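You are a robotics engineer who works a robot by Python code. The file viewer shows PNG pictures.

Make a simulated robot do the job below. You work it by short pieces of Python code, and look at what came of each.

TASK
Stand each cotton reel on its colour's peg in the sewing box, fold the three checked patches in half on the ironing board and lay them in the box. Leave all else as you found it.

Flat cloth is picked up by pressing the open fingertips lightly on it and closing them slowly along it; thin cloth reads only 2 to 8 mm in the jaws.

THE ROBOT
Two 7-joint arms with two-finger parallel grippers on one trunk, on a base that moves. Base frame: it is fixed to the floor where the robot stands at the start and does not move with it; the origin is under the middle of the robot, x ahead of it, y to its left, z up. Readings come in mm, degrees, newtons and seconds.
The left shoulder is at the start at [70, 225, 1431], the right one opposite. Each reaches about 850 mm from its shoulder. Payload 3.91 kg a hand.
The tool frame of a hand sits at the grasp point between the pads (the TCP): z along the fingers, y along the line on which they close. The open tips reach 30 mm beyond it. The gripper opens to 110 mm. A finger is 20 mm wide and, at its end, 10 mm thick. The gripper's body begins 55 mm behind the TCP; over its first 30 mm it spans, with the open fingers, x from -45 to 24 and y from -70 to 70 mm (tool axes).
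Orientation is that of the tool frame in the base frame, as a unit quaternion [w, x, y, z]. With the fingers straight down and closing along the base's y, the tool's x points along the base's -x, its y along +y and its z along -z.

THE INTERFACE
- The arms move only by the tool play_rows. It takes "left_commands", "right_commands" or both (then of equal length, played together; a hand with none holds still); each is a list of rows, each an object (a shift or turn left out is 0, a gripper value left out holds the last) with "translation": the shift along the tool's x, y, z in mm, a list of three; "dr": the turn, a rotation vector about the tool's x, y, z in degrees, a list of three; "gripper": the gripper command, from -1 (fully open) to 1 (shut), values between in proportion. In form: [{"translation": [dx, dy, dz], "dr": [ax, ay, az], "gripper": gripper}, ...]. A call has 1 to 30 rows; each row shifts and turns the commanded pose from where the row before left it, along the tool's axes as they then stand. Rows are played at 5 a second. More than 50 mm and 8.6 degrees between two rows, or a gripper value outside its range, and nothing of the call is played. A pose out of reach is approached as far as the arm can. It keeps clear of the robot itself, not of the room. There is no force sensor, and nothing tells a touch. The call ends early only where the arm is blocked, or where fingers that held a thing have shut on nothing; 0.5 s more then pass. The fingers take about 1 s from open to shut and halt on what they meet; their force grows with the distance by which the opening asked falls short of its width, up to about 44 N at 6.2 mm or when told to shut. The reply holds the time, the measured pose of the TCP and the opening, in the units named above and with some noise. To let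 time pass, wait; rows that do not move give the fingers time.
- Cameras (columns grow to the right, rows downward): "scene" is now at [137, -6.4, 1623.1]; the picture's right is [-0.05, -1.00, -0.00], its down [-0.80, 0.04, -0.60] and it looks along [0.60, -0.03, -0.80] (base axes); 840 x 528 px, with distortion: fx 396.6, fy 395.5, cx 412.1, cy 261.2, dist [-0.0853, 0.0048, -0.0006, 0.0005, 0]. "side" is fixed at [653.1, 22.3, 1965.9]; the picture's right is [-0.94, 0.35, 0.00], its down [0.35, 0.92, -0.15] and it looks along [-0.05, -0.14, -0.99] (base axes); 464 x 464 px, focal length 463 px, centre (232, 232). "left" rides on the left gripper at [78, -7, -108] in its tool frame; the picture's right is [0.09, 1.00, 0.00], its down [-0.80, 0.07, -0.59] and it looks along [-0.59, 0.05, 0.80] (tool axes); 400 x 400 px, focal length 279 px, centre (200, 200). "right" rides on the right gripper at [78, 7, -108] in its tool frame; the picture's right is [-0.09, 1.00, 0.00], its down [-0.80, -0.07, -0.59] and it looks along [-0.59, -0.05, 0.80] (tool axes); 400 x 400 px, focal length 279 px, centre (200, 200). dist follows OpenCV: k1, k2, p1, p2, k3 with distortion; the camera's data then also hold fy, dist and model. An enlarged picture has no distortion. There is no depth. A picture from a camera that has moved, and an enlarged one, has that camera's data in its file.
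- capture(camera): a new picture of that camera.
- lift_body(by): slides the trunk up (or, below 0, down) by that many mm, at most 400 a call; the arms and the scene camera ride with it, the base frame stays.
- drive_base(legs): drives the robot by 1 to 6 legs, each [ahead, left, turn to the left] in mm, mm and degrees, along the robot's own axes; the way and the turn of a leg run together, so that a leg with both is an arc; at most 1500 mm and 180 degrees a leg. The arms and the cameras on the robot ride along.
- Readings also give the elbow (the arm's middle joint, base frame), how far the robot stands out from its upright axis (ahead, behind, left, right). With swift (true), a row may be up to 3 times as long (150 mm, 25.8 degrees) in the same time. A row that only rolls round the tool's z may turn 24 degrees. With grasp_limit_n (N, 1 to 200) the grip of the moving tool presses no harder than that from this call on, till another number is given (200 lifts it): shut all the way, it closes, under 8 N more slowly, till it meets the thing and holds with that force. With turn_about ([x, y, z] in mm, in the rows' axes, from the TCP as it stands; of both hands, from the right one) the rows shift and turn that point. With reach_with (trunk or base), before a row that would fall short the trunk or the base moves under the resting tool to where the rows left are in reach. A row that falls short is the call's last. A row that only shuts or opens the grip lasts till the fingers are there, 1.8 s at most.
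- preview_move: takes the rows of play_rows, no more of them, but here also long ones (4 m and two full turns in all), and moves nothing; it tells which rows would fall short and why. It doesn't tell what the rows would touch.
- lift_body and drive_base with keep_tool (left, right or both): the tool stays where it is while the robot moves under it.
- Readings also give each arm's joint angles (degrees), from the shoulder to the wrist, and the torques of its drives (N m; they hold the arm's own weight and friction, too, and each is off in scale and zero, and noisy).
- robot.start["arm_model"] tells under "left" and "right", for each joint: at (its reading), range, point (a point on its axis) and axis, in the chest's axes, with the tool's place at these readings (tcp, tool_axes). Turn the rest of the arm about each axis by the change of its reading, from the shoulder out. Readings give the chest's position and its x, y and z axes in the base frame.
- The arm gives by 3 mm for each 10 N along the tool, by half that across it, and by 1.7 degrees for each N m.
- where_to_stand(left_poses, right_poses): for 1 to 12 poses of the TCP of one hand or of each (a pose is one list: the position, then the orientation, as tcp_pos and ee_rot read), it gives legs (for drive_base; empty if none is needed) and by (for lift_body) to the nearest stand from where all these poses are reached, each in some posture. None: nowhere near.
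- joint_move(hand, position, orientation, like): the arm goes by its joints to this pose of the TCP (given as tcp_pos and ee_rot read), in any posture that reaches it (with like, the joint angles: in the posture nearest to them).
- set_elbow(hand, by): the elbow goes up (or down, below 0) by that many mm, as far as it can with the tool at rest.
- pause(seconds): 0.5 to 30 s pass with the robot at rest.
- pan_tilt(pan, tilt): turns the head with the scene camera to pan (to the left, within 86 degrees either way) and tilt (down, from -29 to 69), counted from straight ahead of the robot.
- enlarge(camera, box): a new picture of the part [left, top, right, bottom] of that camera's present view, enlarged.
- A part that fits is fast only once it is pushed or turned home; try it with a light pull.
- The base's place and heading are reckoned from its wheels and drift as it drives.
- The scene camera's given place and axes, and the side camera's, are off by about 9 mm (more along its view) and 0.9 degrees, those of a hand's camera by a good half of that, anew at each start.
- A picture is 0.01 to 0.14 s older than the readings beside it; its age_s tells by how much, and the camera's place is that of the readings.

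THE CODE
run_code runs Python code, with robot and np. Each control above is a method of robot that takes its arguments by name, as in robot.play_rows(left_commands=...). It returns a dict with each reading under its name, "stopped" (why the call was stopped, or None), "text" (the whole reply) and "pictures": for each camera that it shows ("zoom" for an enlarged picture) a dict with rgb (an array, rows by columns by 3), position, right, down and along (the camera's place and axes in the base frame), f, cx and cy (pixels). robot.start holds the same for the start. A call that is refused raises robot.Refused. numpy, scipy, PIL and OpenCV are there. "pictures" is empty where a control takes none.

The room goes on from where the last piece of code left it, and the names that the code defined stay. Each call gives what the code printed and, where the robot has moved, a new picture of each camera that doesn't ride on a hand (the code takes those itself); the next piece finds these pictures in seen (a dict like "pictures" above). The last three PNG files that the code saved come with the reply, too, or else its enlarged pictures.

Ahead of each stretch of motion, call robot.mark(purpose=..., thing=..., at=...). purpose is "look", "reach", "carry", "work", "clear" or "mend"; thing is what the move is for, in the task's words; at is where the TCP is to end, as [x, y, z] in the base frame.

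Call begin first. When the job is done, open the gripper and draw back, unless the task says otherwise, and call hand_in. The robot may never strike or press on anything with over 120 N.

Request:
begin()

```text
The code runs in /workdir/runs/start0.
time_s: 0.0
left_tcp_pos: [441.0, 45.8, 1077.2]
left_ee_rot: [-0.001, 0.0, 1.0, 0.0]
left_width: 109.8
left_joint angles: [7.3, -8.7, -20.0, 104.1, -13.6, -114.5, 33.4]
left_joint torques: [9.79, -5.37, -0.66, 7.19, 0.09, 0.05, 0.01]
left_elbow: [126.0, 173.0, 1140.0]
right_tcp_pos: [466.6, -422.2, 1062.3]
right_ee_rot: [-0.001, 0.0, 1.0, 0.0]
right_width: 109.8
right_joint angles: [11.4, 13.9, 14.8, 94.8, 28.3, -112.0, -44.1]
right_joint torques: [10.45, 6.18, 1.06, 7.51, 0.08, -0.11, -0.04]
right_elbow: [146.0, -302.0, 1151.0]
trunk travel left (down, up): [-926.0, 14.0]
robot x, y, heading: [0.2, 1.3, 0.1]
stands out: [520.0, 260.0, 290.0, 490.0]
chest position: [4.7, -1.9, 1430.7]
chest axes: [[1.0, 0.0, -0.0033], [0.0, 1.0, 0.0014], [0.0033, -0.0014, 1.0]]
head pan, tilt: [-3.0, 53.1]
at 0 s; pictures: scene, side
```

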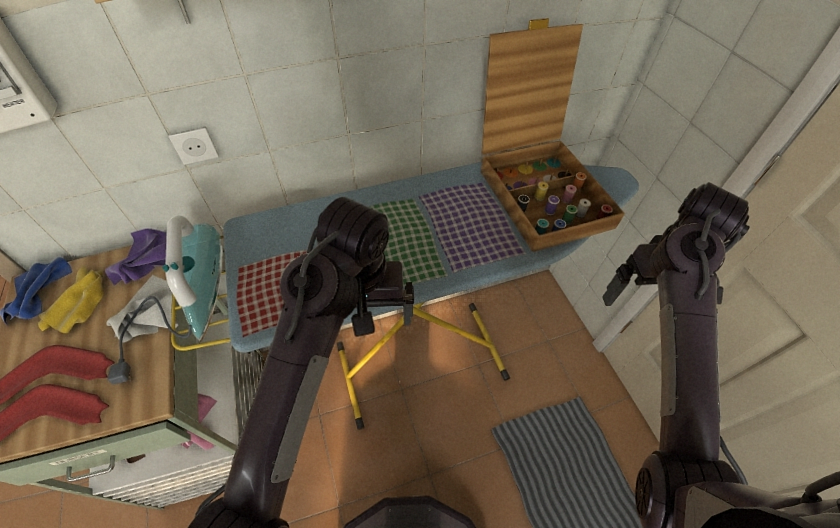

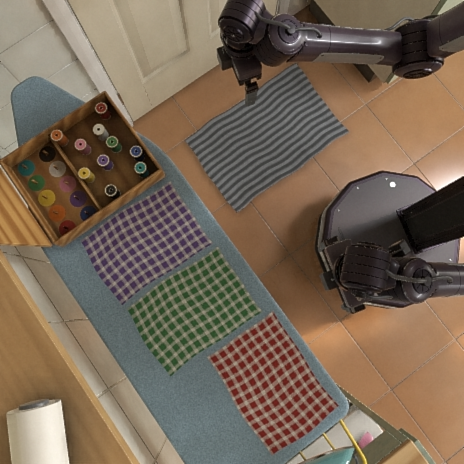

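```python
print(robot.start.keys())
for k,v in robot.start['pictures'].items():
    print(k,{a:b for a,b in v.items() if a!='rgb'})
print(robot.start['arm_model'])
r=robot.enlarge(camera='scene',box=[470,120,640,260])
r=robot.enlarge(camera='side',box=[0,80,175,255])
```

```text
dict_keys(['stopped', 'text', 'time_s', 'left_tcp_pos', 'left_ee_rot', 'left_width', 'left_joint angles', 'left_joint torques', 'left_elbow', 'right_tcp_pos', 'right_ee_rot', 'right_width', 'right_joint angles', 'right_joint torques', 'right_elbow', 'trunk travel left (down, up)', 'robot x, y, heading', 'stands out', 'chest position', 'chest axes', 'head pan, tilt', 'pictures', 'arm_model'])
scene {'position': array([ 137. ,   -6.4, 1623.1]), 'right': array([-0.0516, -0.9987, -0.0012]), 'down': array([-0.8005,  0.0421, -0.5978]), 'along': array([ 0.597 , -0.0299, -0.8016]), 'f': 396.6, 'cx': 412.1, 'cy': 261.2, 'fy': 395.5, 'dist': array([-0.0853,  0.0048, -0.0006,  0.0005,  0.    ]), 'model': 'radial', 'age_s': 0.02}
right {'position': array([ 389.2, -415.1, 1170.6]), 'right': array([8.720e-02, 9.962e-01, 7.000e-04]), 'down': array([ 0.8025, -0.0707,  0.5925]), 'along': array([ 0.5902, -0.0512, -0.8056]), 'f': 278.9, 'cx': 200.0, 'cy': 200.0, 'age_s': 0.041}
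left {'position': array([ 364.1,   39.2, 1185.3]), 'right': array([-8.840e-02,  9.961e-01,  2.000e-04]), 'down': array([0.8025, 0.071 , 0.5924]), 'along': array([ 0.5901,  0.0525, -0.8056]), 'f': 278.9, 'cx': 200.0, 'cy': 200.0, 'age_s': 0.017}
side {'position': array([ 653.1,   22.3, 1965.9]), 'right': array([-0.9361,  0.3518,  0.    ]), 'down': array([ 0.3477,  0.9249, -0.1536]), 'along': array([-0.0541, -0.1438, -0.9881]), 'f': 462.9, 'cx': 232.0, 'cy': 232.0, 'age_s': 0.096}
{'left': {'at': [7.32, -8.74, -20.02, 104.12, -13.58, -114.52, 33.42], 'range': [[-66.0, 170.0], [-23.0, 147.0], [-147.0, 147.0], [2.0, 144.0], [-84.0, 84.0], [-115.0, 115.0], [-172.0, 172.0]], 'point': [[65.3, 156.9, 0.2], [65.3, 226.9, 0.1], [76.9, 213.2, -88.1], [122.5, 174.2, -290.3], [376.2, 86.8, -192.0], [432.9, 49.2, -160.5], [433.2, 49.1, -215.5]], 'axis': [[0.0, -1.0, 0.0014], [0.9914, 0.0002, 0.1307], [-0.1292, 0.1532, 0.9797], [-0.3581, -0.9285, 0.098], [-0.3508, 0.2311, 0.9075], [-0.5513, -0.8343, -0.0006], [-0.005, 0.0025, 1.0]], 'slides': [False, False, False, False, False, False, False], 'tcp': [433.9, 48.7, -350.5], 'tool_axes': [[-1.0, 0.0005, -0.005], [0.0006, 1.0, -0.0025], [0.005, -0.0025, -1.0]]}, 'right': {'at': [11.44, 13.94, 14.84, 94.82, 28.27, -111.98, -44.06], 'range': [[-66.0, 170.0], [-23.0, 147.0], [-147.0, 147.0], [2.0, 144.0], [-84.0, 84.0], [-115.0, 115.0], [-172.0, 172.0]], 'point': [[65.3, -153.1, 0.6], [65.3, -223.1, 0.7], [82.9, -244.9, -84.8], [142.7, -300.7, -279.3], [408.8, -370.6, -202.4], [458.6, -419.0, -174.0], [458.9, -419.1, -229.0]], 'axis': [[0.0, -1.0, 0.0014], [-0.9795, -0.0003, -0.2016], [0.1957, -0.2422, -0.9503], [-0.2979, -0.9379, 0.1777], [0.2734, -0.2622, -0.9255], [-0.6955, -0.7185, -0.002], [0.0049, -0.002, -1.0]], 'slides': [False, False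, False, False, False, False, False], 'tcp': [459.6, -419.3, -364.0], 'tool_axes': [[-1.0, 0.0002, -0.0049], [0.0002, 1.0, -0.002], [0.0049, -0.002, -1.0]]}}
at 0 s; pictures: 002_zoom.png, 003_zoom.png
```

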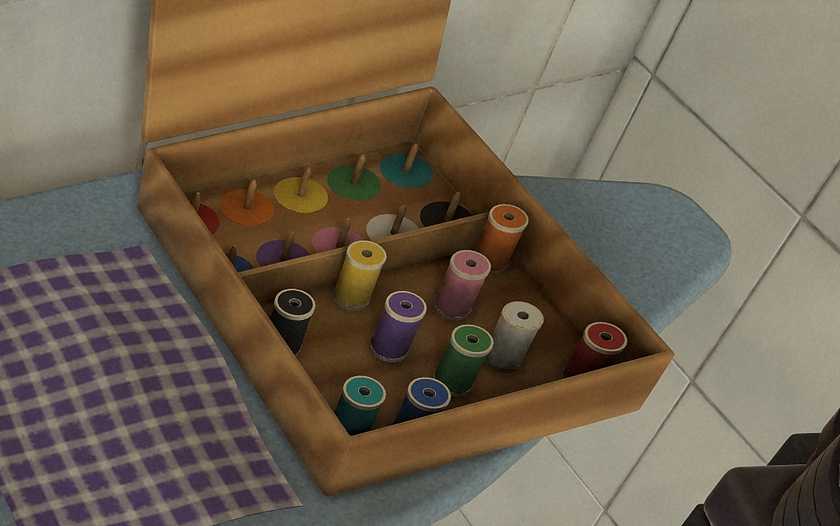

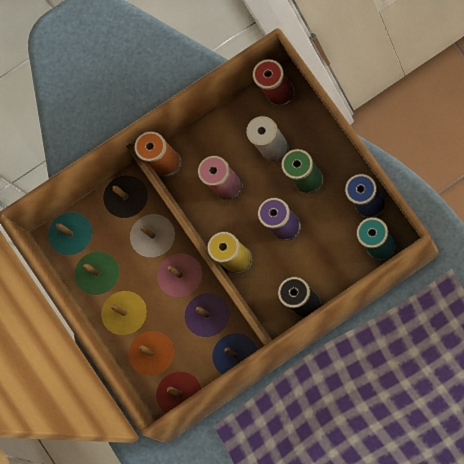

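```python
from PIL import Image
import cv2, os
print(os.getcwd(), os.listdir('.'))
Z={}
r=robot.enlarge(camera='scene',box=[470,120,640,260]); Z['sc_box']=r['pictures']['zoom']
print({a:b for a,b in Z['sc_box'].items() if a!='rgb'}, Z['sc_box']['rgb'].shape)
r=robot.enlarge(camera='side',box=[0,80,175,255]); Z['sd_box']=r['pictures']['zoom']
print({a:b for a,b in Z['sd_box'].items() if a!='rgb'}, Z['sd_box']['rgb'].shape)
a=robot.capture(camera='left')['pictures']['left']; b=robot.capture(camera='right')['pictures']['right']
Z['l0']=a;Z['r0']=b
Image.fromarray(np.hstack([a['rgb'],b['rgb']])).resize((1600,800),Image.LANCZOS).save('hands.png')
```

```text
/workdir/runs/start0 ['now.json', '.link', '.new', '.mark', '.shown', 'printed.txt', 'pics']
{'position': array([ 137. ,   -6.4, 1623.1]), 'right': array([-0.0516, -0.9987, -0.0012]), 'down': array([-0.8005,  0.0421, -0.5978]), 'along': array([ 0.597 , -0.0299, -0.8016]), 'f': 1426.3, 'cx': -111.1, 'cy': 530.0, 'age_s': 0.02} (526, 840, 3)
{'position': array([ 653.1,   22.3, 1965.9]), 'right': array([-0.9361,  0.3518,  0.    ]), 'down': array([ 0.3477,  0.9249, -0.1536]), 'along': array([-0.0541, -0.1438, -0.9881]), 'f': 1227.3, 'cx': 615.1, 'cy': 403.0, 'age_s': 0.096} (464, 464, 3)
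at 0 s; pictures: hands.png
```

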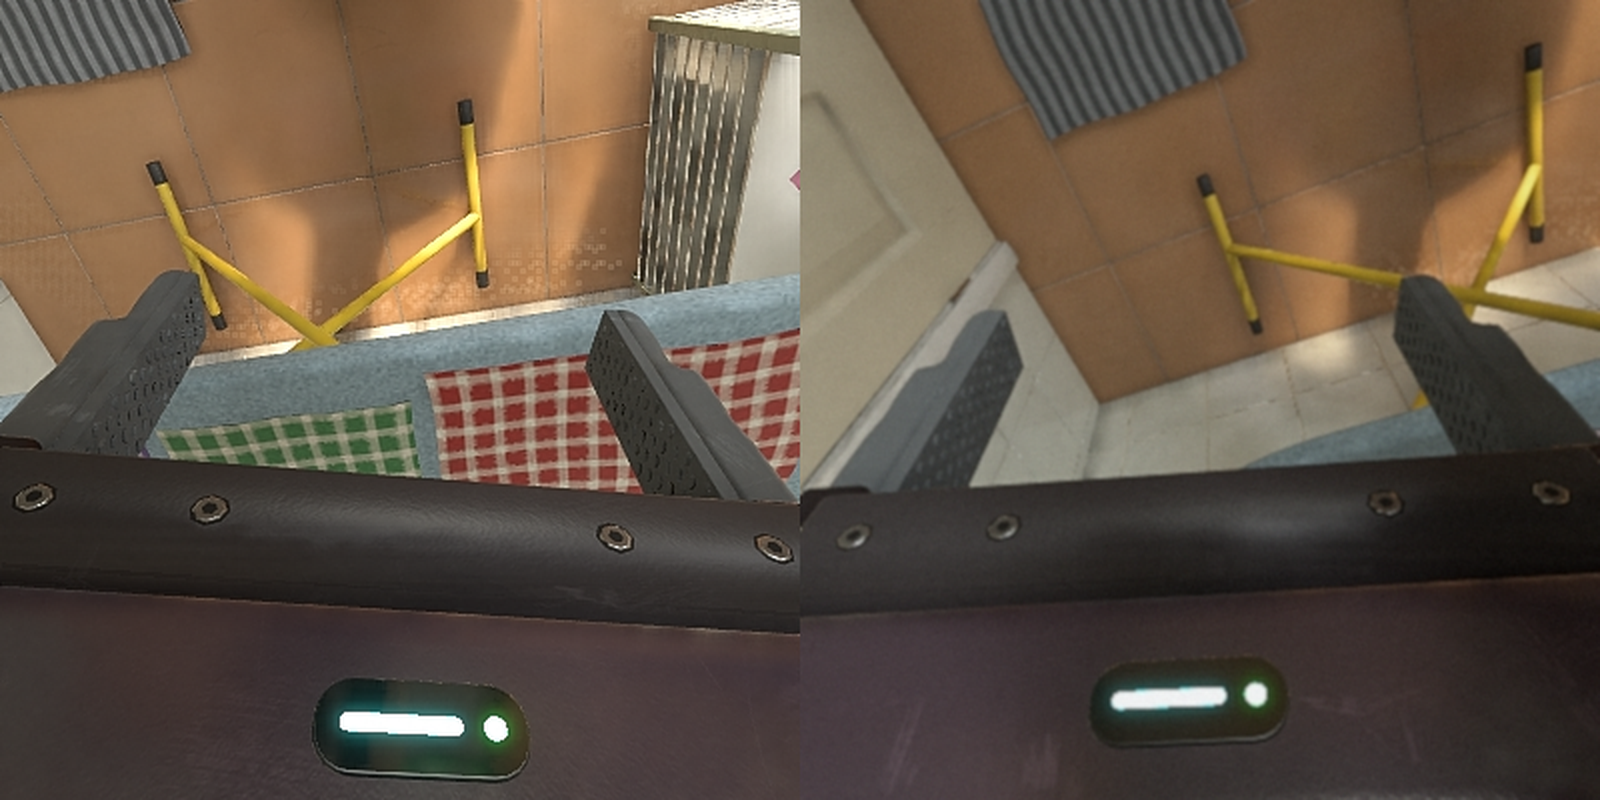

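```python
def ray(p,u,v):
    x=(u-p['cx'])/p['f']; y=(v-p['cy'])/p.get('fy',p['f'])
    if 'dist' in p:
        K=np.array([[p['f'],0,p['cx']],[0,p['fy'],p['cy']],[0,0,1]])
        x,y=cv2.undistortPoints(np.array([[[u,v]]],float),K,np.array(p['dist'],float))[0,0]
    d=np.array(p['right'])*x+np.array(p['down'])*y+np.array(p['along'])
    return np.array(p['position'],float),d/np.linalg.norm(d)
def onz(p,u,v,z):
    o,d=ray(p,u,v); return o+d*(z-o[2])/d[2]
def tri(*obs):
    A=np.zeros((3,3));b=np.zeros(3);R=[]
    for p,u,v in obs:
        o,d=ray(p,u,v);M=np.eye(3)-np.outer(d,d);A+=M;b+=M@o;R.append((o,M))
    X=np.linalg.solve(A,b)
    return X,[float(np.linalg.norm(M@(X-o))) for o,M in R]
def proj(p,X):
    d=np.array(X,float)-p['position']; z=d@p['along']; x=d@p['right']/z; y=d@p['down']/z
    if 'dist' in p:
        k1,k2,p1,p2,k3=p['dist'];r2=x*x+y*y;k=1+k1*r2+k2*r2*r2+k3*r2**3
        x,y=x*k+2*p1*x*y+p2*(r2+2*x*x), y*k+p1*(r2+2*y*y)+2*p2*x*y
    return np.array([p['cx']+p['f']*x,p['cy']+p.get('fy',p['f'])*y])
def up(p,s):
    q=dict(p); h,w=p['rgb'].shape[:2]
    q['rgb']=np.array(Image.fromarray(p['rgb']).resize((int(w*s),int(h*s)),Image.BICUBIC))
    q['f']=p['f']*s;q['cx']=p['cx']*s;q['cy']=p['cy']*s
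    if 'fy' in p:q['fy']=p['fy']*s
    return q
def save(p,name,gamma=1.0):
    a=p['rgb'] if isinstance(p,dict) else p
    if gamma!=1: a=(255*(a/255.)**gamma).astype(np.uint8)
    Image.fromarray(a).save(name)
np.set_printoptions(precision=1,suppress=True,linewidth=160)
Z['sc1']=up(robot.enlarge(camera='scene',box=[485,145,625,245])['pictures']['zoom'],1.5)
Z['sd1']=up(robot.enlarge(camera='side',box=[40,90,165,215])['pictures']['zoom'],2)
Z['sd2']=up(robot.enlarge(camera='side',box=[0,135,115,250])['pictures']['zoom'],2)
for k in ['sc1','sd1','sd2']: save(Z[k],k+'.png',0.7)
```

```text
at 0 s; pictures: sc1.png, sd1.png, sd2.png
```

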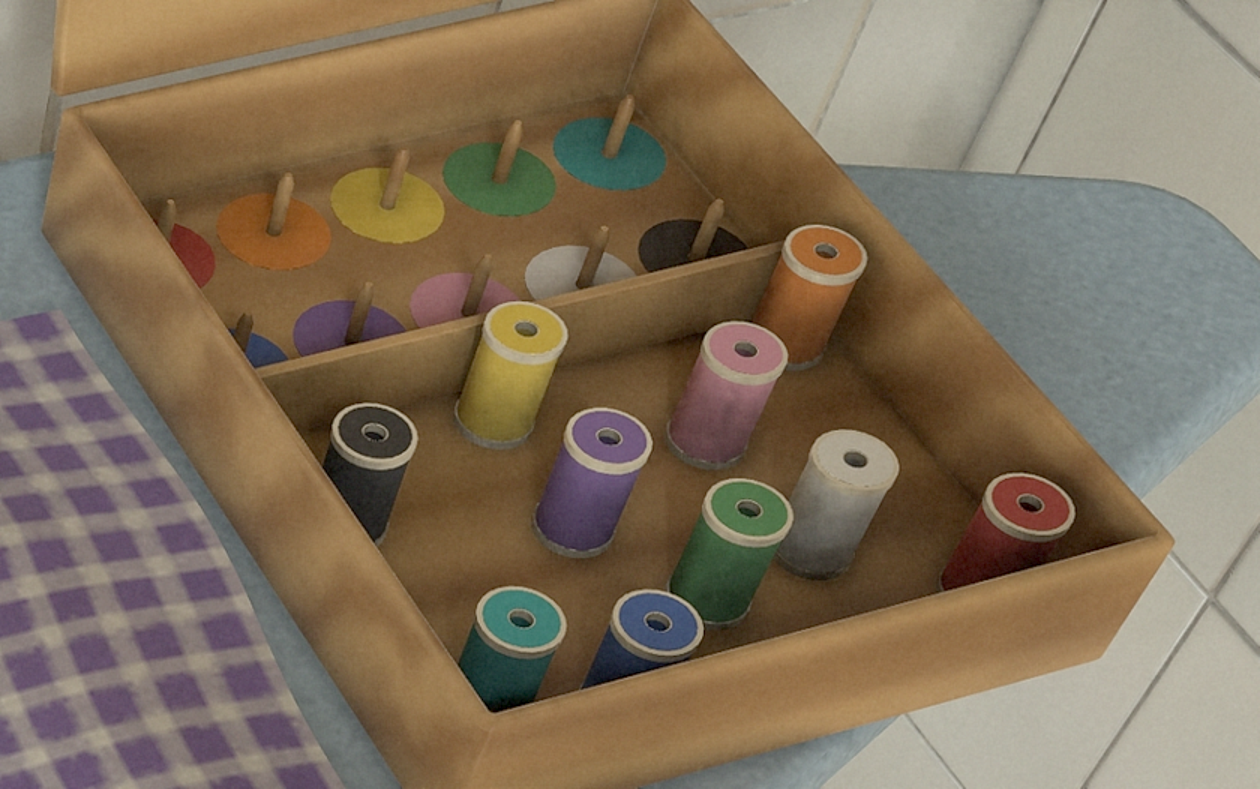

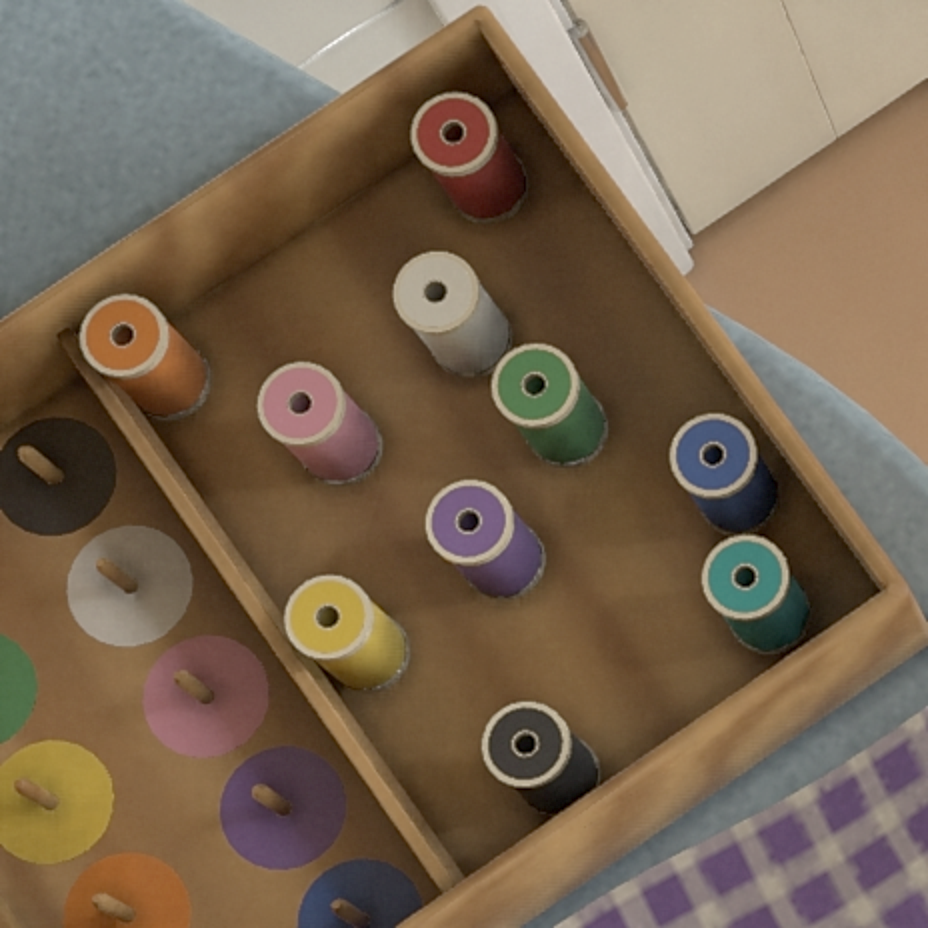

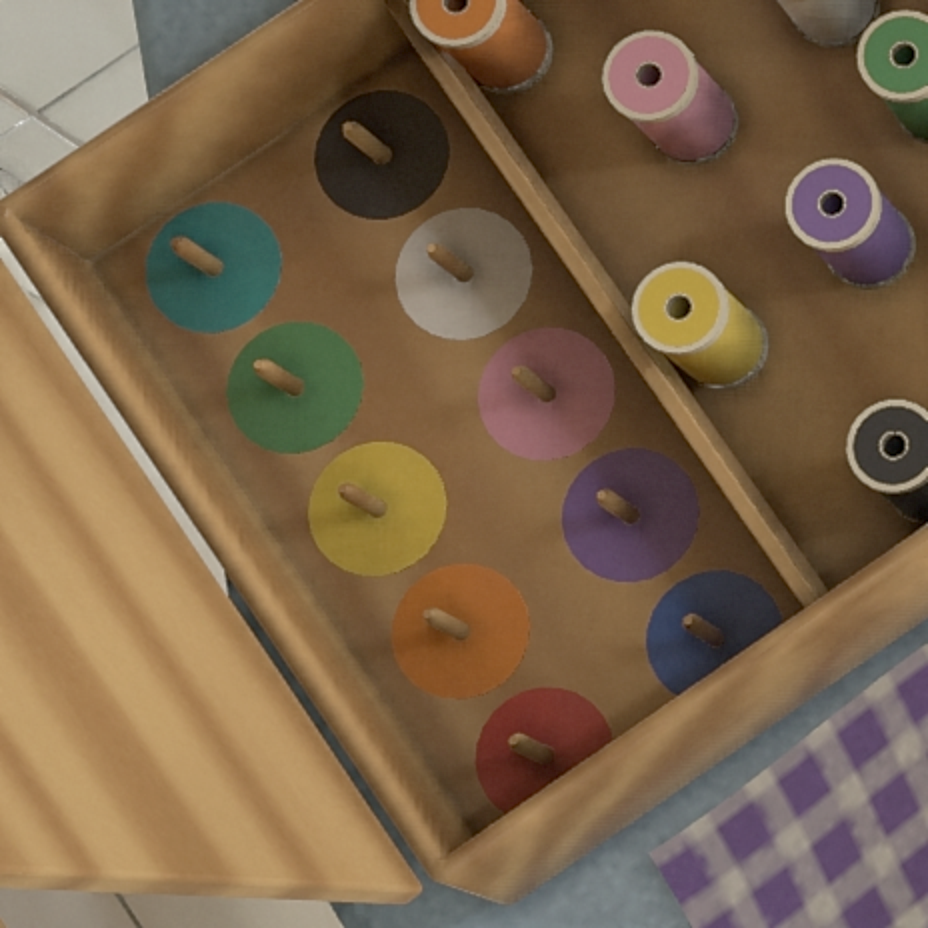

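```python
reel_px={'red':((1031,504),(453,132)),'white':((855,459),(435,291)),'green':((749,509),(534,384)),'blue':((657,621),(713,454)),
'teal':((521,619),(745,576)),'purple':((609,437),(468,520)),'pink':((745,350),(300,403)),'orange':((826,251),(122,334)),'yellow':((526,329),(327,616)),'black':((375,432),(526,743))}
for k,(a,b) in reel_px.items():
    X,e=tri((Z['sc1'],*a),(Z['sd1'],*b)); print(k,X,np.array(e))
peg_px={'red':((169,202),(515,741)),'orange':((287,176),(431,617)),'yellow':((403,152),(346,491)),'green':((517,123),(260,367)),'teal':((629,98),(177,244)),
'blue':((246,316),(690,621)),'purple':((368,285),(603,497)),'pink':((487,257),(519,373)),'white':((604,228),(434,250)),'black':((718,201),(349,128))}
for k,(a,b) in peg_px.items():
    X,e=tri((Z['sc1'],*a),(Z['sd2'],*b)); print('peg',k,X,np.array(e))
for k,a,b in [('orange',(274,230),(460,630)),('yellow',(388,205),(377,509)),('green',(499,179),(295,387)),('teal',(609,153),(214,267))]:
    X,e=tri((Z['sc1'],*a),(Z['sd2'],*b)); print('disc',k,X,np.array(e))
print('corner FR',tri((Z['sc1'],1170,541),(Z['sd1'],481,8)))
print('corner FL',tri((Z['sc1'],490,724),(Z['sd1'],905,590)))
print('corner BL',tri((Z['sc1'],68,112),(Z['sd2'],436,875)))
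print('div R',tri((Z['sc1'],781,244),(Z['sd1'],66,335)))
Z['sc2']=up(robot.enlarge(camera='scene',box=[370,170,545,295])['pictures']['zoom'],1.5)
Z['sd3']=up(robot.enlarge(camera='side',box=[65,170,360,464])['pictures']['zoom'],2.5)
Z['sc3']=up(robot.enlarge(camera='scene',box=[150,190,400,365])['pictures']['zoom'],1.5)
for k in ['sc2','sd3','sc3']: save(Z[k],k+'.png',0.8)
```

```text
red [ 779.8 -512.5  940.7] [2.4 2.4]
white [ 801.4 -463.5  941.7] [1.9 1.9]
green [ 782.1 -424.   941.1] [1.8 1.8]
blue [ 737.4 -382.6  940.7] [1.4 1.4]
teal [ 740.8 -342.   940.2] [1.2 1.2]
purple [ 815.  -388.5  942.2] [1.4 1.4]
pink [ 851.9 -443.1  942.5] [1.8 1.8]
orange [ 896.7 -483.5  943.8] [2. 2.]
yellow [ 864.9 -374.1  943.3] [1.3 1.3]
black [ 820.4 -314.3  943. ] [1. 1.]
peg red [ 949.2 -274.1  930.5] [0.4 0.4]
peg orange [ 960.8 -317.3  930.3] [1.2 1.2]
peg yellow [ 973.  -361.3  929. ] [1.4 1.4]
peg green [ 984.9 -404.6  930.3] [1.7 1.7]
peg teal [ 996.7 -448.1  930.1] [1.9 1.9]
peg blue [ 893.3 -290.6  927.5] [0.5 0.5]
peg purple [ 905.2 -334.   928.6] [1.2 1.2]
peg pink [ 916.5 -377.3  929. ] [1.6 1.6]
peg white [ 928.2 -420.6  929.8] [1.9 1.9]
peg black [ 940.5 -464.3  929.4] [1.9 1.9]
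disc orange [ 961.5 -318.3  905.4] [0.7 0.7]
disc yellow [ 973.7 -361.9  904.5] [1.3 1.3]
disc green [ 985.2 -405.2  904.9] [1.3 1.3]
disc teal [ 996.8 -448.4  905.4] [1.5 1.5]
corner FR (array([ 758.1, -546.8,  944.8]), [2.489532738247087, 2.489532738247258])
corner FL (array([ 695.8, -319.3,  945.1]), [1.7876099764024973, 1.7876099764025515])
corner BL (array([ 975. , -240.2,  950.2]), [0.15130263340394068, 0.1513026334038583])
div R (array([ 917.1, -487.1,  931.2]), [5.778654124261302, 5.778654124261333])
at 0 s; pictures: sc2.png, sd3.png, sc3.png
```

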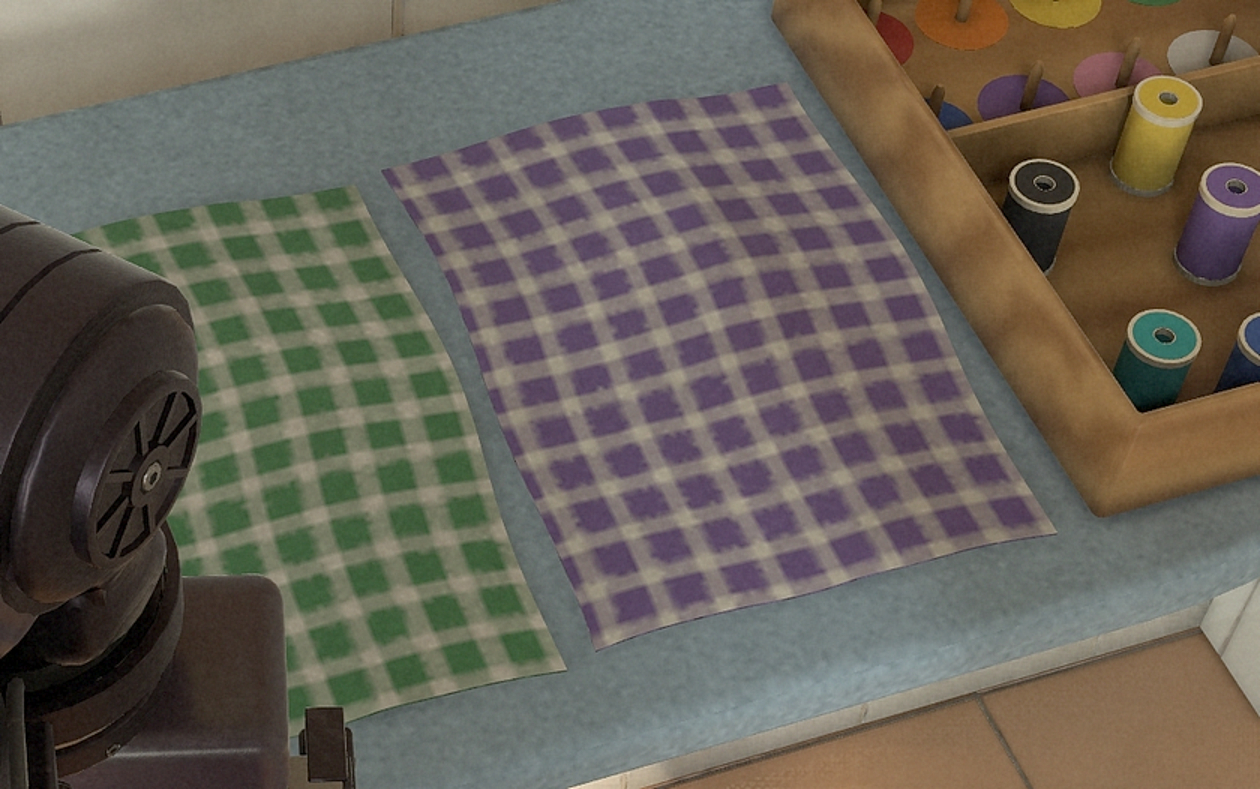

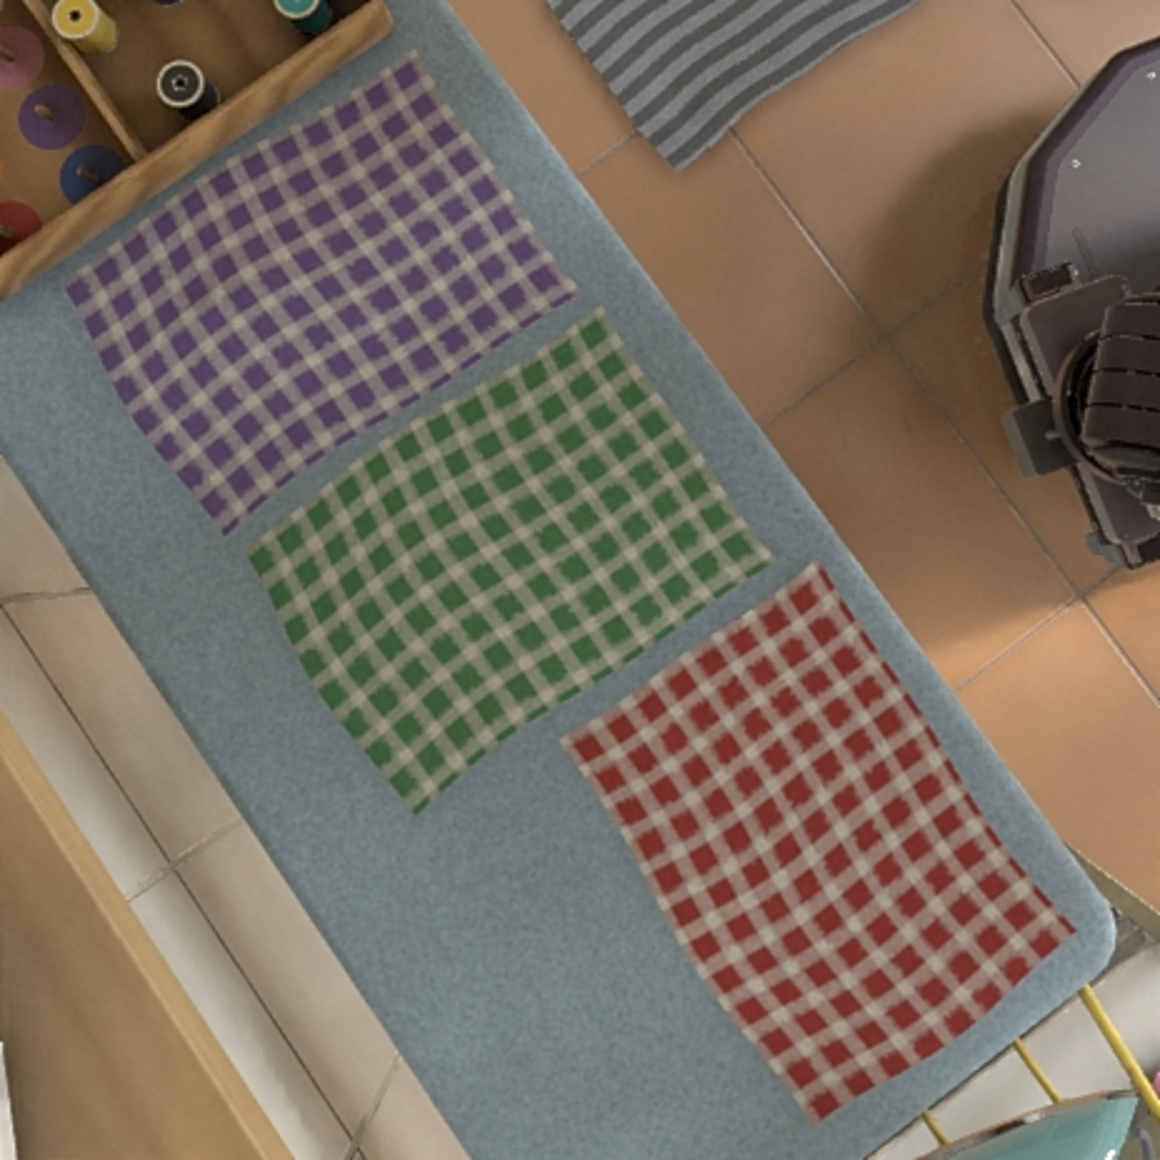

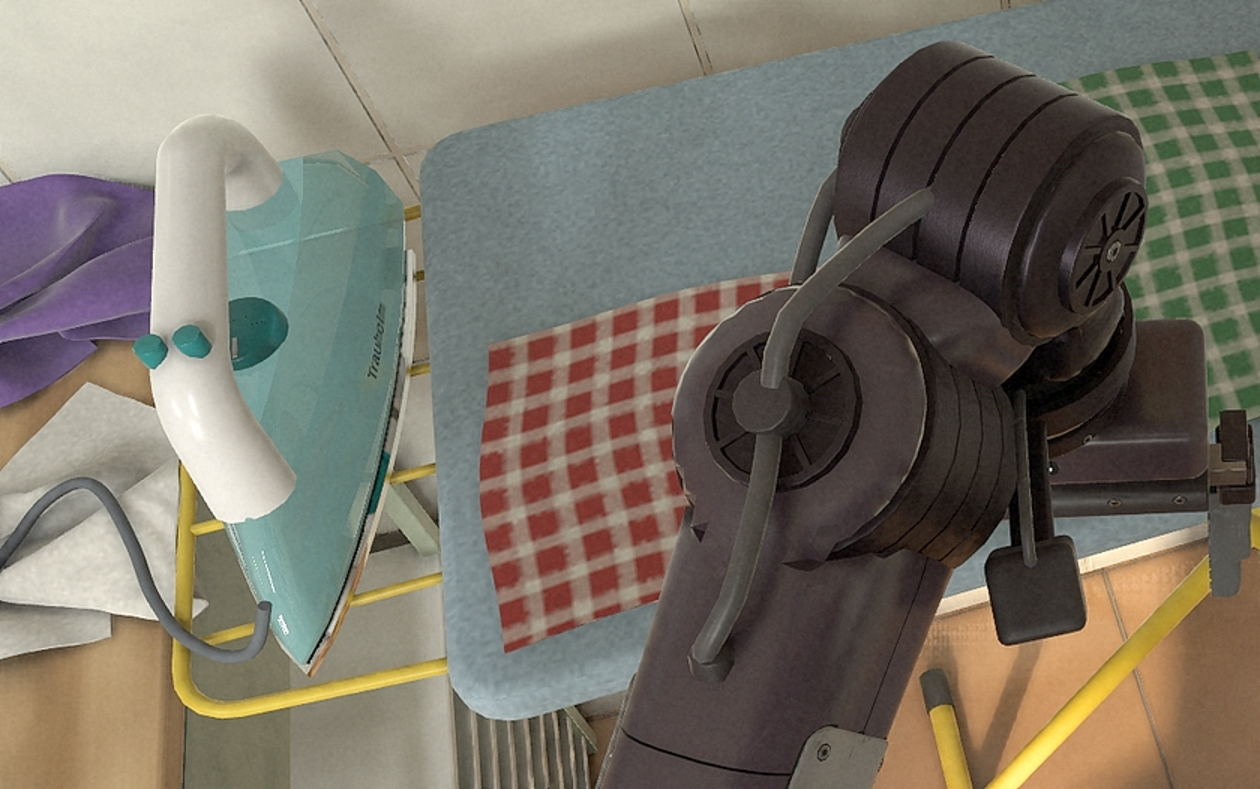

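```python
for k,c,a,b in [('pur BR','sc2',(787,84),(65,283)),('pur BL','sc2',(383,170),(226,534)),('pur FR','sc2',(1056,533),(414,51)),('pur FL','sc2',(597,651),(578,294)),
 ('gr BR','sc2',(355,183),(245,552)),('gr FR','sc2',(566,670),(602,308)),('red BL','sc3',(488,346),(818,1122)),('red FL','sc3',(505,653),(1077,932))]:
    X,e=tri((Z[c],*a),(Z['sd3'],*b)); print(k,X,np.array(e))
for k,b in [('gr FL',(773,560)),('gr BL',(415,815)),('red FR',(818,560)),('red BR',(560,737))]:
    print(k,onz(Z['sd3'],*b,893))
S0=robot.start['pictures']['scene'];D0=robot.start['pictures']['side']
save(up(S0,2),'s0.png',0.8); save(up(D0,2),'d0.png',0.8)
```

```text
pur BR [ 929.6 -237.1  899.4] [0.8 0.8]
pur BL [887.2 -62.4 898.6] [1.3 1.3]
pur FR [ 689.7 -301.5  888.9] [1.4 1.4]
pur FL [ 647.9 -125.2  884.5] [0.2 0.2]
gr BR [880.3 -49.5 898.5] [0.6 0.6]
gr FR [ 637.4 -112.1  888.4] [0.1 0.1]
red BL [682.1 361.3 896.1] [4.9 4.9]
red FL [508.  320.5 887.2] [4.1 4.1]
gr FL [595.7  61.8 893. ]
gr BL [838.  123.5 893. ]
red FR [571.3  71.  893. ]
red BR [746. 112. 893.]
at 0 s; pictures: s0.png, d0.png
```

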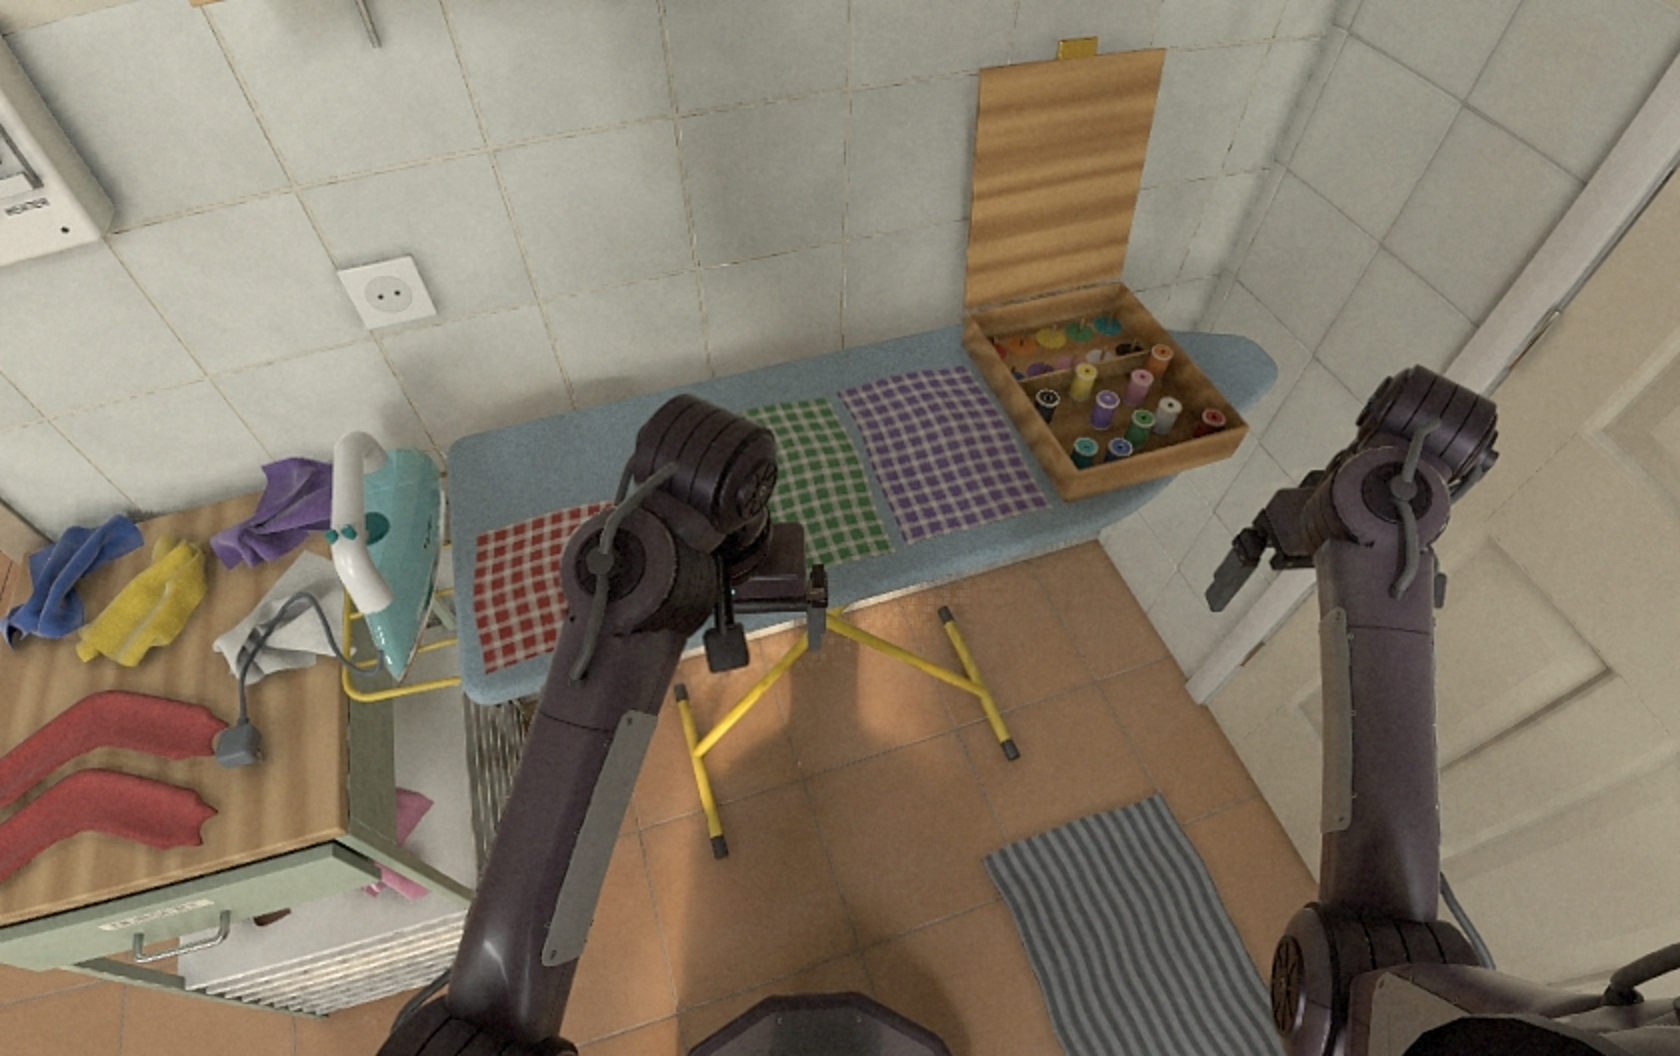

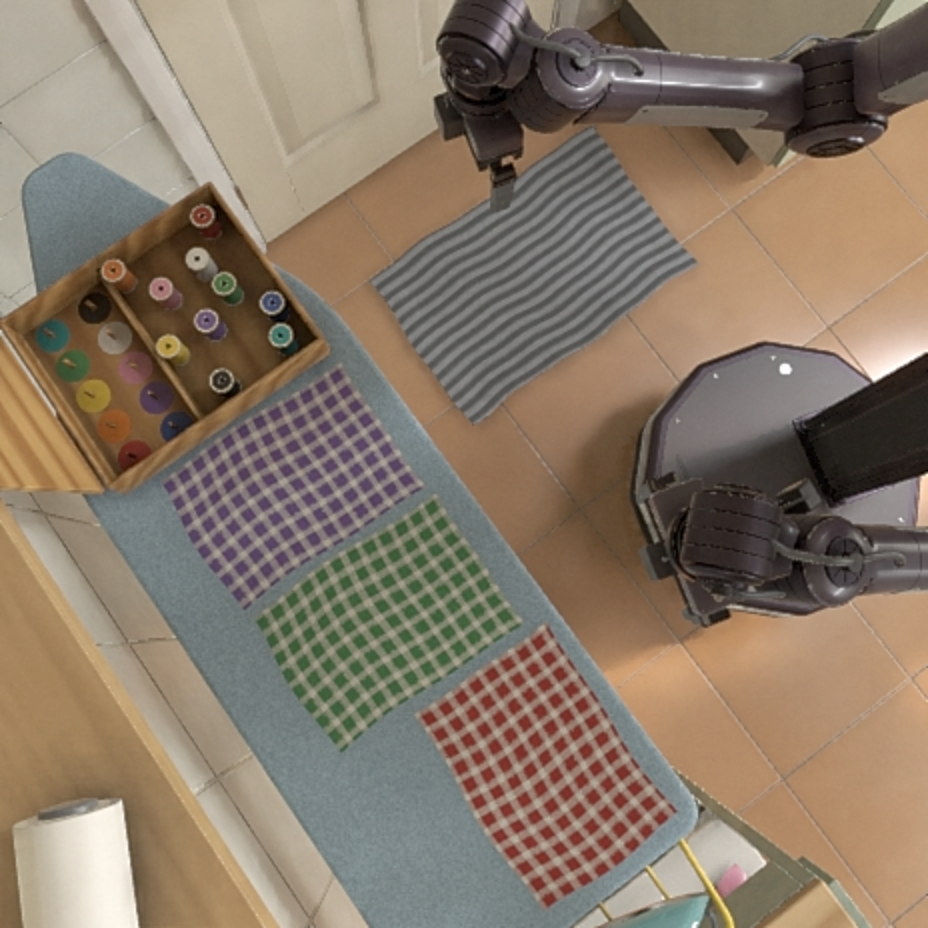

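```python
th=np.radians(15.0); U=np.array([np.cos(th),np.sin(th),0]); V=np.array([-np.sin(th),np.cos(th),0]); W=np.array([0,0,1.])
def uv(X): return np.array([X@U,X@V,X[2]])
S2=up(S0,2);D2=up(D0,2)
for k,a in [('footL',(720,857)),('footR',(1012,758)),('rug1',(985,860)),('rug2',(1160,793)),('rug edge',(1060,1055)),('door',(1192,700)),('door2',(1300,880)),('cab',(475,915)),('cab2',(330,1015))]:
    X=onz(S2,*a,5); print(k,X,uv(X))
for k,a in [('rug1',(474,422)),('rug2',(373,280)),('rug3',(594,128)),('rug4',(696,262)),('door',(268,248)),('cab',(740,163)),('cab',(775,165)),('base',(632,470)),('base',(765,343))]:
    X=onz(D2,*a,5); print(k,X,uv(X))
for k,a in [('edge',(510,552)),('edge',(692,805)),('edge',(340,320)),('back',(365,920)),('back',(95,505))]:
    X=onz(D2,*a,890); print(k,X,uv(X))
# lid: left edge in plane v=-486, right edge in plane v=-724
def onplane(p,u,v,n,c):
    o,d=ray(p,u,v); return o+d*(c-o@n)/(d@n)
for a,c in [((966,308),-485),((981,69),-485),((1165,48),-722),((1121,279),-722)]:
    print('lid',uv(onplane(S2,*a,V,c)))
for a in [(103,492),(0,489)]: print('lid side',uv(onplane(D2,*a,V,-485)))
for X in [(758.1,-546.8,944.8),(695.8,-319.3,945),(975,-240.2,950),(949.2,-274.1,930.5),(996.7,-448.1,930),(893.3,-290.6,927),(940.5,-464.3,929)]: print(uv(np.array(X)))
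r=robot.enlarge(camera='side',box=[200,0,340,140])
r=robot.enlarge(camera='scene',box=[590,170,790,330])
r=robot.enlarge(camera='scene',box=[470,5,640,175])
```

```text
footL [532.8 179.9   5. ] [561.2  35.9   5. ]
footR [ 702.1 -429.1    5. ] [ 567.1 -596.2    5. ]
rug1 [ 499.  -338.5    5. ] [ 394.4 -456.1    5. ]
rug2 [ 605.7 -724.3    5. ] [ 397.6 -856.4    5. ]
rug edge [ 154.4 -418.6    5. ] [  40.8 -444.2    5. ]
door [ 805.8 -857.3    5. ] [  556.4 -1036.6     5. ]
door2 [ 408.5 -960.3    5. ] [  146.1 -1033.3     5. ]
cab [437.5 650.    5. ] [590.8 514.7   5. ]
cab2 [261.2 896.5   5. ] [484.3 798.4   5. ]
rug1 [ 493.2 -341.4    5. ] [ 388.1 -457.4    5. ]
rug2 [ 589.2 -719.4    5. ] [ 383.  -847.4    5. ]
rug3 [  -2.5 -882.2    5. ] [-230.8 -851.5    5. ]
rug4 [ -95.7 -506.5    5. ] [-223.6 -464.5    5. ]
door [ 782.7 -871.5    5. ] [  530.5 -1044.4     5. ]
cab [-279.6 -687.6    5. ] [-448.  -591.8    5. ]
cab [-351.6 -655.4    5. ] [-509.2 -542.     5. ]
base [ 213.5 -124.3    5. ] [ 174.1 -175.4    5. ]
base [-165.1 -282.2    5. ] [-232.5 -229.8    5. ]
edge [580.6 -18.9 890. ] [ 555.9 -168.5  890. ]
edge [491.9 314.3 890. ] [556.4 176.3 890. ]
edge [ 672.3 -351.3  890. ] [ 558.5 -513.3  890. ]
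back [872.8 299.6 890. ] [920.6  63.5 890. ]
back [1014.7 -240.5  890. ] [ 917.9 -495.   890. ]
lid [ 887.8 -485.   953.4]
lid [ 940.4 -485.  1244. ]
lid [ 936.1 -722.  1246.3]
lid [ 883.3 -722.   953.3]
lid side [ 889.  -485.   943.1]
lid side [ 921.7 -485.  1118. ]
[ 590.7 -724.4  944.8]
[ 589.5 -488.5  945. ]
[ 879.6 -484.4  950. ]
[ 845.9 -510.4  930.5]
[ 846.8 -690.8  930. ]
[ 787.6 -511.9  927. ]
[ 788.3 -691.9  929. ]
at 0 s; pictures: 014_zoom.png, 015_zoom.png, 016_zoom.png
```

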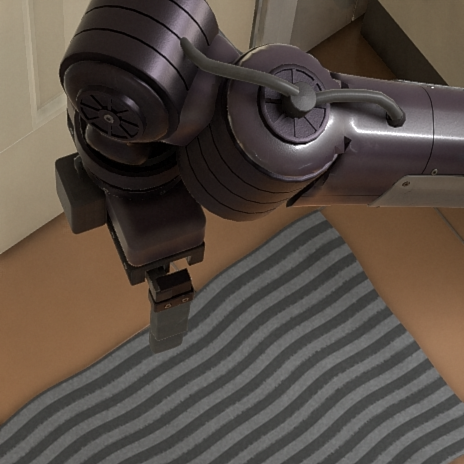

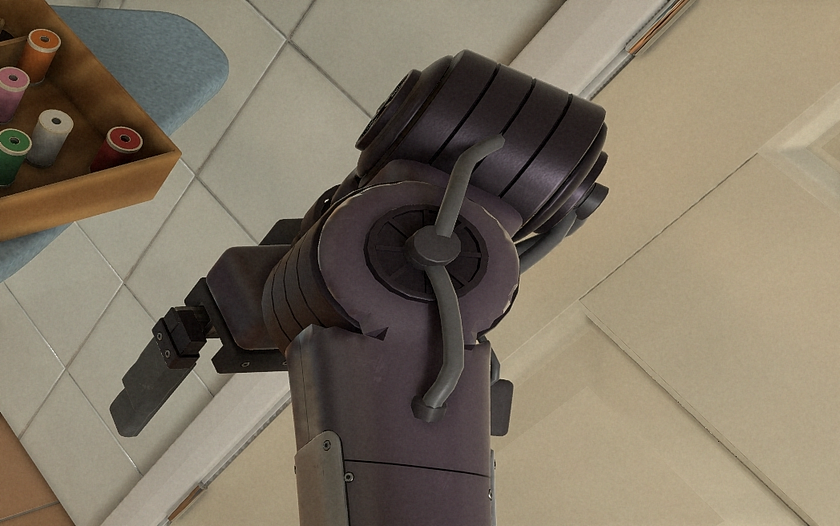

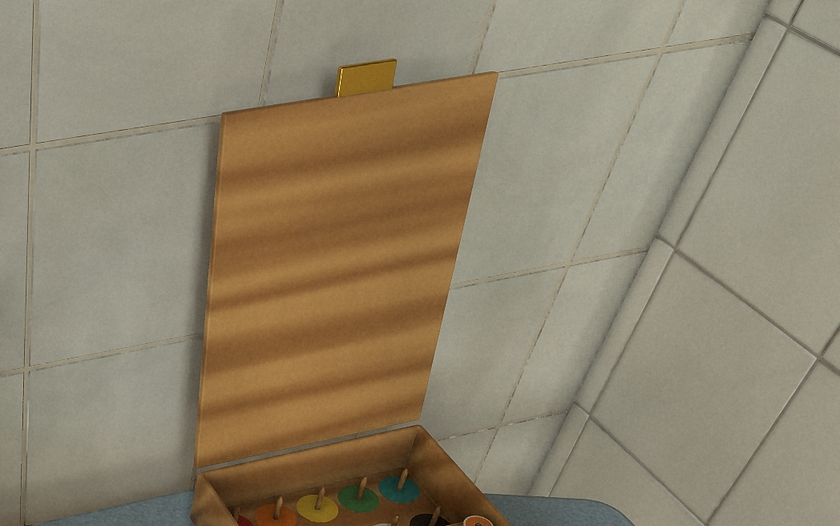

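```python
from scipy.spatial.transform import Rotation as Rot
from scipy.optimize import least_squares
AM=robot.start['arm_model']
def fk(hand,q):
    m=AM[hand]; R=np.eye(3); t=np.zeros(3); pts=[]
    for i in range(7):
        p=np.array(m['point'][i]); a=np.array(m['axis'][i]); a=a/np.linalg.norm(a)
        pts.append(R@p+t)
        Ri=Rot.from_rotvec(a*np.radians(q[i]-m['at'][i])).as_matrix()
        t=R@(p-Ri@p)+t; R=R@Ri
    return R@np.array(m['tcp'])+t, R@np.array(m['tool_axes']).T, np.array(pts)
def Rz(d): return Rot.from_euler('z',d,degrees=True).as_matrix()
R_DOWN=np.diag([-1.,1,-1])
def tool(yaw,tilt=0,roll=0):
    # yaw: heading (base) of the tool's forward (-x); tilt>0: fingers point forward
    return Rz(yaw)@Rot.from_euler('x',roll,degrees=True).as_matrix()@Rot.from_euler('y',-tilt,degrees=True).as_matrix()@R_DOWN
def ik(hand,p,R,q0=None):
    m=AM[hand]; lo,hi=np.array(m['range']).T
    q0=np.array(m['at']) if q0 is None else np.array(q0)
    mid=(lo+hi)/2
    def f(q):
        P,RR,_=fk(hand,q)
        return np.r_[P-p,5*np.degrees(Rot.from_matrix(RR@R.T).as_rotvec()),0.003*(q-q0),0.5*((q-mid)/(hi-lo)*2)**5]
    s=least_squares(f,np.clip(q0,lo+1,hi-1),bounds=(lo,hi))
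    return s.x,np.linalg.norm(s.fun[:6])
print(tool(0,15))
for zc in (1431,1331):
  st=np.array([250,-170,zc])
  print('chest',zc)
  for name,hand,p,R in [('teal peg','right',(840,-691,965),tool(0,15)),('teal peg hi','right',(840,-691,1020),tool(0,15)),('red peg','right',(840,-510,965),tool(0,15)),('red reel','right',(620,-692,960),tool(-90,15)),('black reel','right',(711,-512,960),tool(-90,15)),
    ('teal reel','right',(627,-522,960),tool(0,15)),('purple far L','left',(820,-310,920),tool(0,10)),('purple near L','left',(605,-310,920),tool(0,0)),('green far R','right',(820,-256,920),tool(0,10)),('red R','right',(590,150,920),tool(45,10)),('red L','left',(660,150,920),tool(90,0)),('red R2','right',(660,-10,920),tool(90,0))]:
    q,e=ik(hand,np.array(p)-st,R); print(name,q,round(e,1))
```

```text
[[-1.   0.   0.3]
 [ 0.   1.   0. ]
 [-0.3  0.  -1. ]]
chest 1431
teal peg [ 38.3  14.7  36.3  43.    8.  -70.2 -46.2] 0.0
teal peg hi [ 37.6  13.3  34.2  53.8  13.3 -79.6 -49.4] 0.0
red peg [ 23.   -0.8  17.7  69.2  13.4 -76.4 -30.5] 0.0
red reel [  1.6  10.5  22.8  86.8  55.1 -84.2  11.9] 0.0
black reel [  8.3  16.5 -15.2  84.9  55.1 -94.3  47.7] 0.0
teal reel [-10.2 -12.3  36.9 109.2 -36.2 -80.2  -2.4] 0.0
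purple far L [ 45.8 -23.  -41.5  22.  -17.2 -59.5  61. ] 24.2
purple near L [ 11.7 -13.2 -49.3  68.9  -9.4 -86.6  60. ] 0.0
green far R [ 22.   -7.1 -16.5  60.9  11.7 -74.3   6.4] 0.0
red R [ 24.4 -23.  -68.7  51.3 -22.5 -64.4  48.3] 51.9
red L [ -4.   -0.7  11.5  93.8  17.4 -89.9  61.1] 0.0
red R2 [ 22.2 -19.7 -43.8  52.7 -15.7 -81.7 -27.3] 0.0
chest 1331
teal peg [ 38.1  13.7  31.4  59.7  17.9 -86.4 -51.8] 0.0
teal peg hi [ 39.6  15.7  27.4  64.9  21.  -94.3 -52.3] 0.0
red peg [ 25.2   2.8   9.9  81.   29.7 -91.9 -39.9] 0.0
red reel [  -5.2   21.5   21.5  103.1   35.9 -103.4   35.1] 0.0
black reel [   6.8   22.2   -8.6  102.4   24.6 -109.7   72.7] 0.0
teal reel [-11.5  -0.6  15.  122.8  41.  -99.4 -54.4] 0.0
purple far L [ 50.3 -23.  -35.9  31.3 -30.6 -74.1  70.8] 0.6
purple near L [  12.1  -13.4  -52.8   84.3    8.5 -102.5   45.6] 0.0
green far R [ 23.7  -5.7 -22.4  75.3  32.4 -90.3  -9.3] 0.0
red R [ 20.4 -23.  -63.1  67.  -19.7 -80.4  41.1] 49.5
red L [  -3.5    2.9   10.6  108.5   12.4 -106.1   67.7] 0.0
red R2 [ 19.4 -20.1 -46.7  71.    8.8 -98.8 -48.8] 0.0
at 0 s; pictures: none, as the robot has not moved
```

```python
tgt=250*U-170*V
robot.mark(purpose='reach',thing='cotton reels in the sewing box',at=list(map(float,tgt+Rz(15)@np.array([466.6,-422.2,1062.3]))))
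way=Rz(-7.5)@tgt/0.997
r=robot.drive_base(legs=[[float(way[0]),float(way[1]),15.0]])
print(r['text']); ST=r
a=robot.capture(camera='left')['pictures']['left']; b=robot.capture(camera='right')['pictures']['right']
Z['l1']=a;Z['r1']=b
Image.fromarray(np.hstack([a['rgb'],b['rgb']])).resize((1600,800),Image.LANCZOS).save('hands.png')
```

```text
time_s: 3.0
left_tcp_pos: [711.4, 56.4, 1077.5]
left_ee_rot: [-0.002, -0.13, 0.992, 0.0]
left_width: 109.8
left_joint angles: [7.4, -8.8, -20.0, 104.1, -13.6, -114.6, 33.4]
left_joint torques: [9.26, -5.21, -0.61, 7.66, -0.03, -0.01, 0.06]
left_elbow: [374.0, 98.0, 1140.0]
right_tcp_pos: [856.4, -389.3, 1062.1]
right_ee_rot: [-0.002, -0.13, 0.992, 0.001]
right_width: 109.8
right_joint angles: [11.5, 13.9, 14.8, 94.8, 28.2, -112.0, -44.1]
right_joint torques: [10.21, 5.66, 1.35, 7.97, 0.18, -0.15, -0.02]
right_elbow: [516.0, -356.0, 1151.0]
trunk travel left (down, up): [-926.0, 14.0]
robot x, y, heading: [297.3, -100.5, 15.1]
stands out: [520.0, 260.0, 290.0, 490.0]
chest position: [302.2, -101.8, 1430.7]
chest axes: [[0.9665, 0.2566, -0.0037], [-0.2566, 0.9665, 0.0015], [0.004, -0.0005, 1.0]]
head pan, tilt: [-3.0, 53.1]
at 3 s; pictures: scene, side, hands.png
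```

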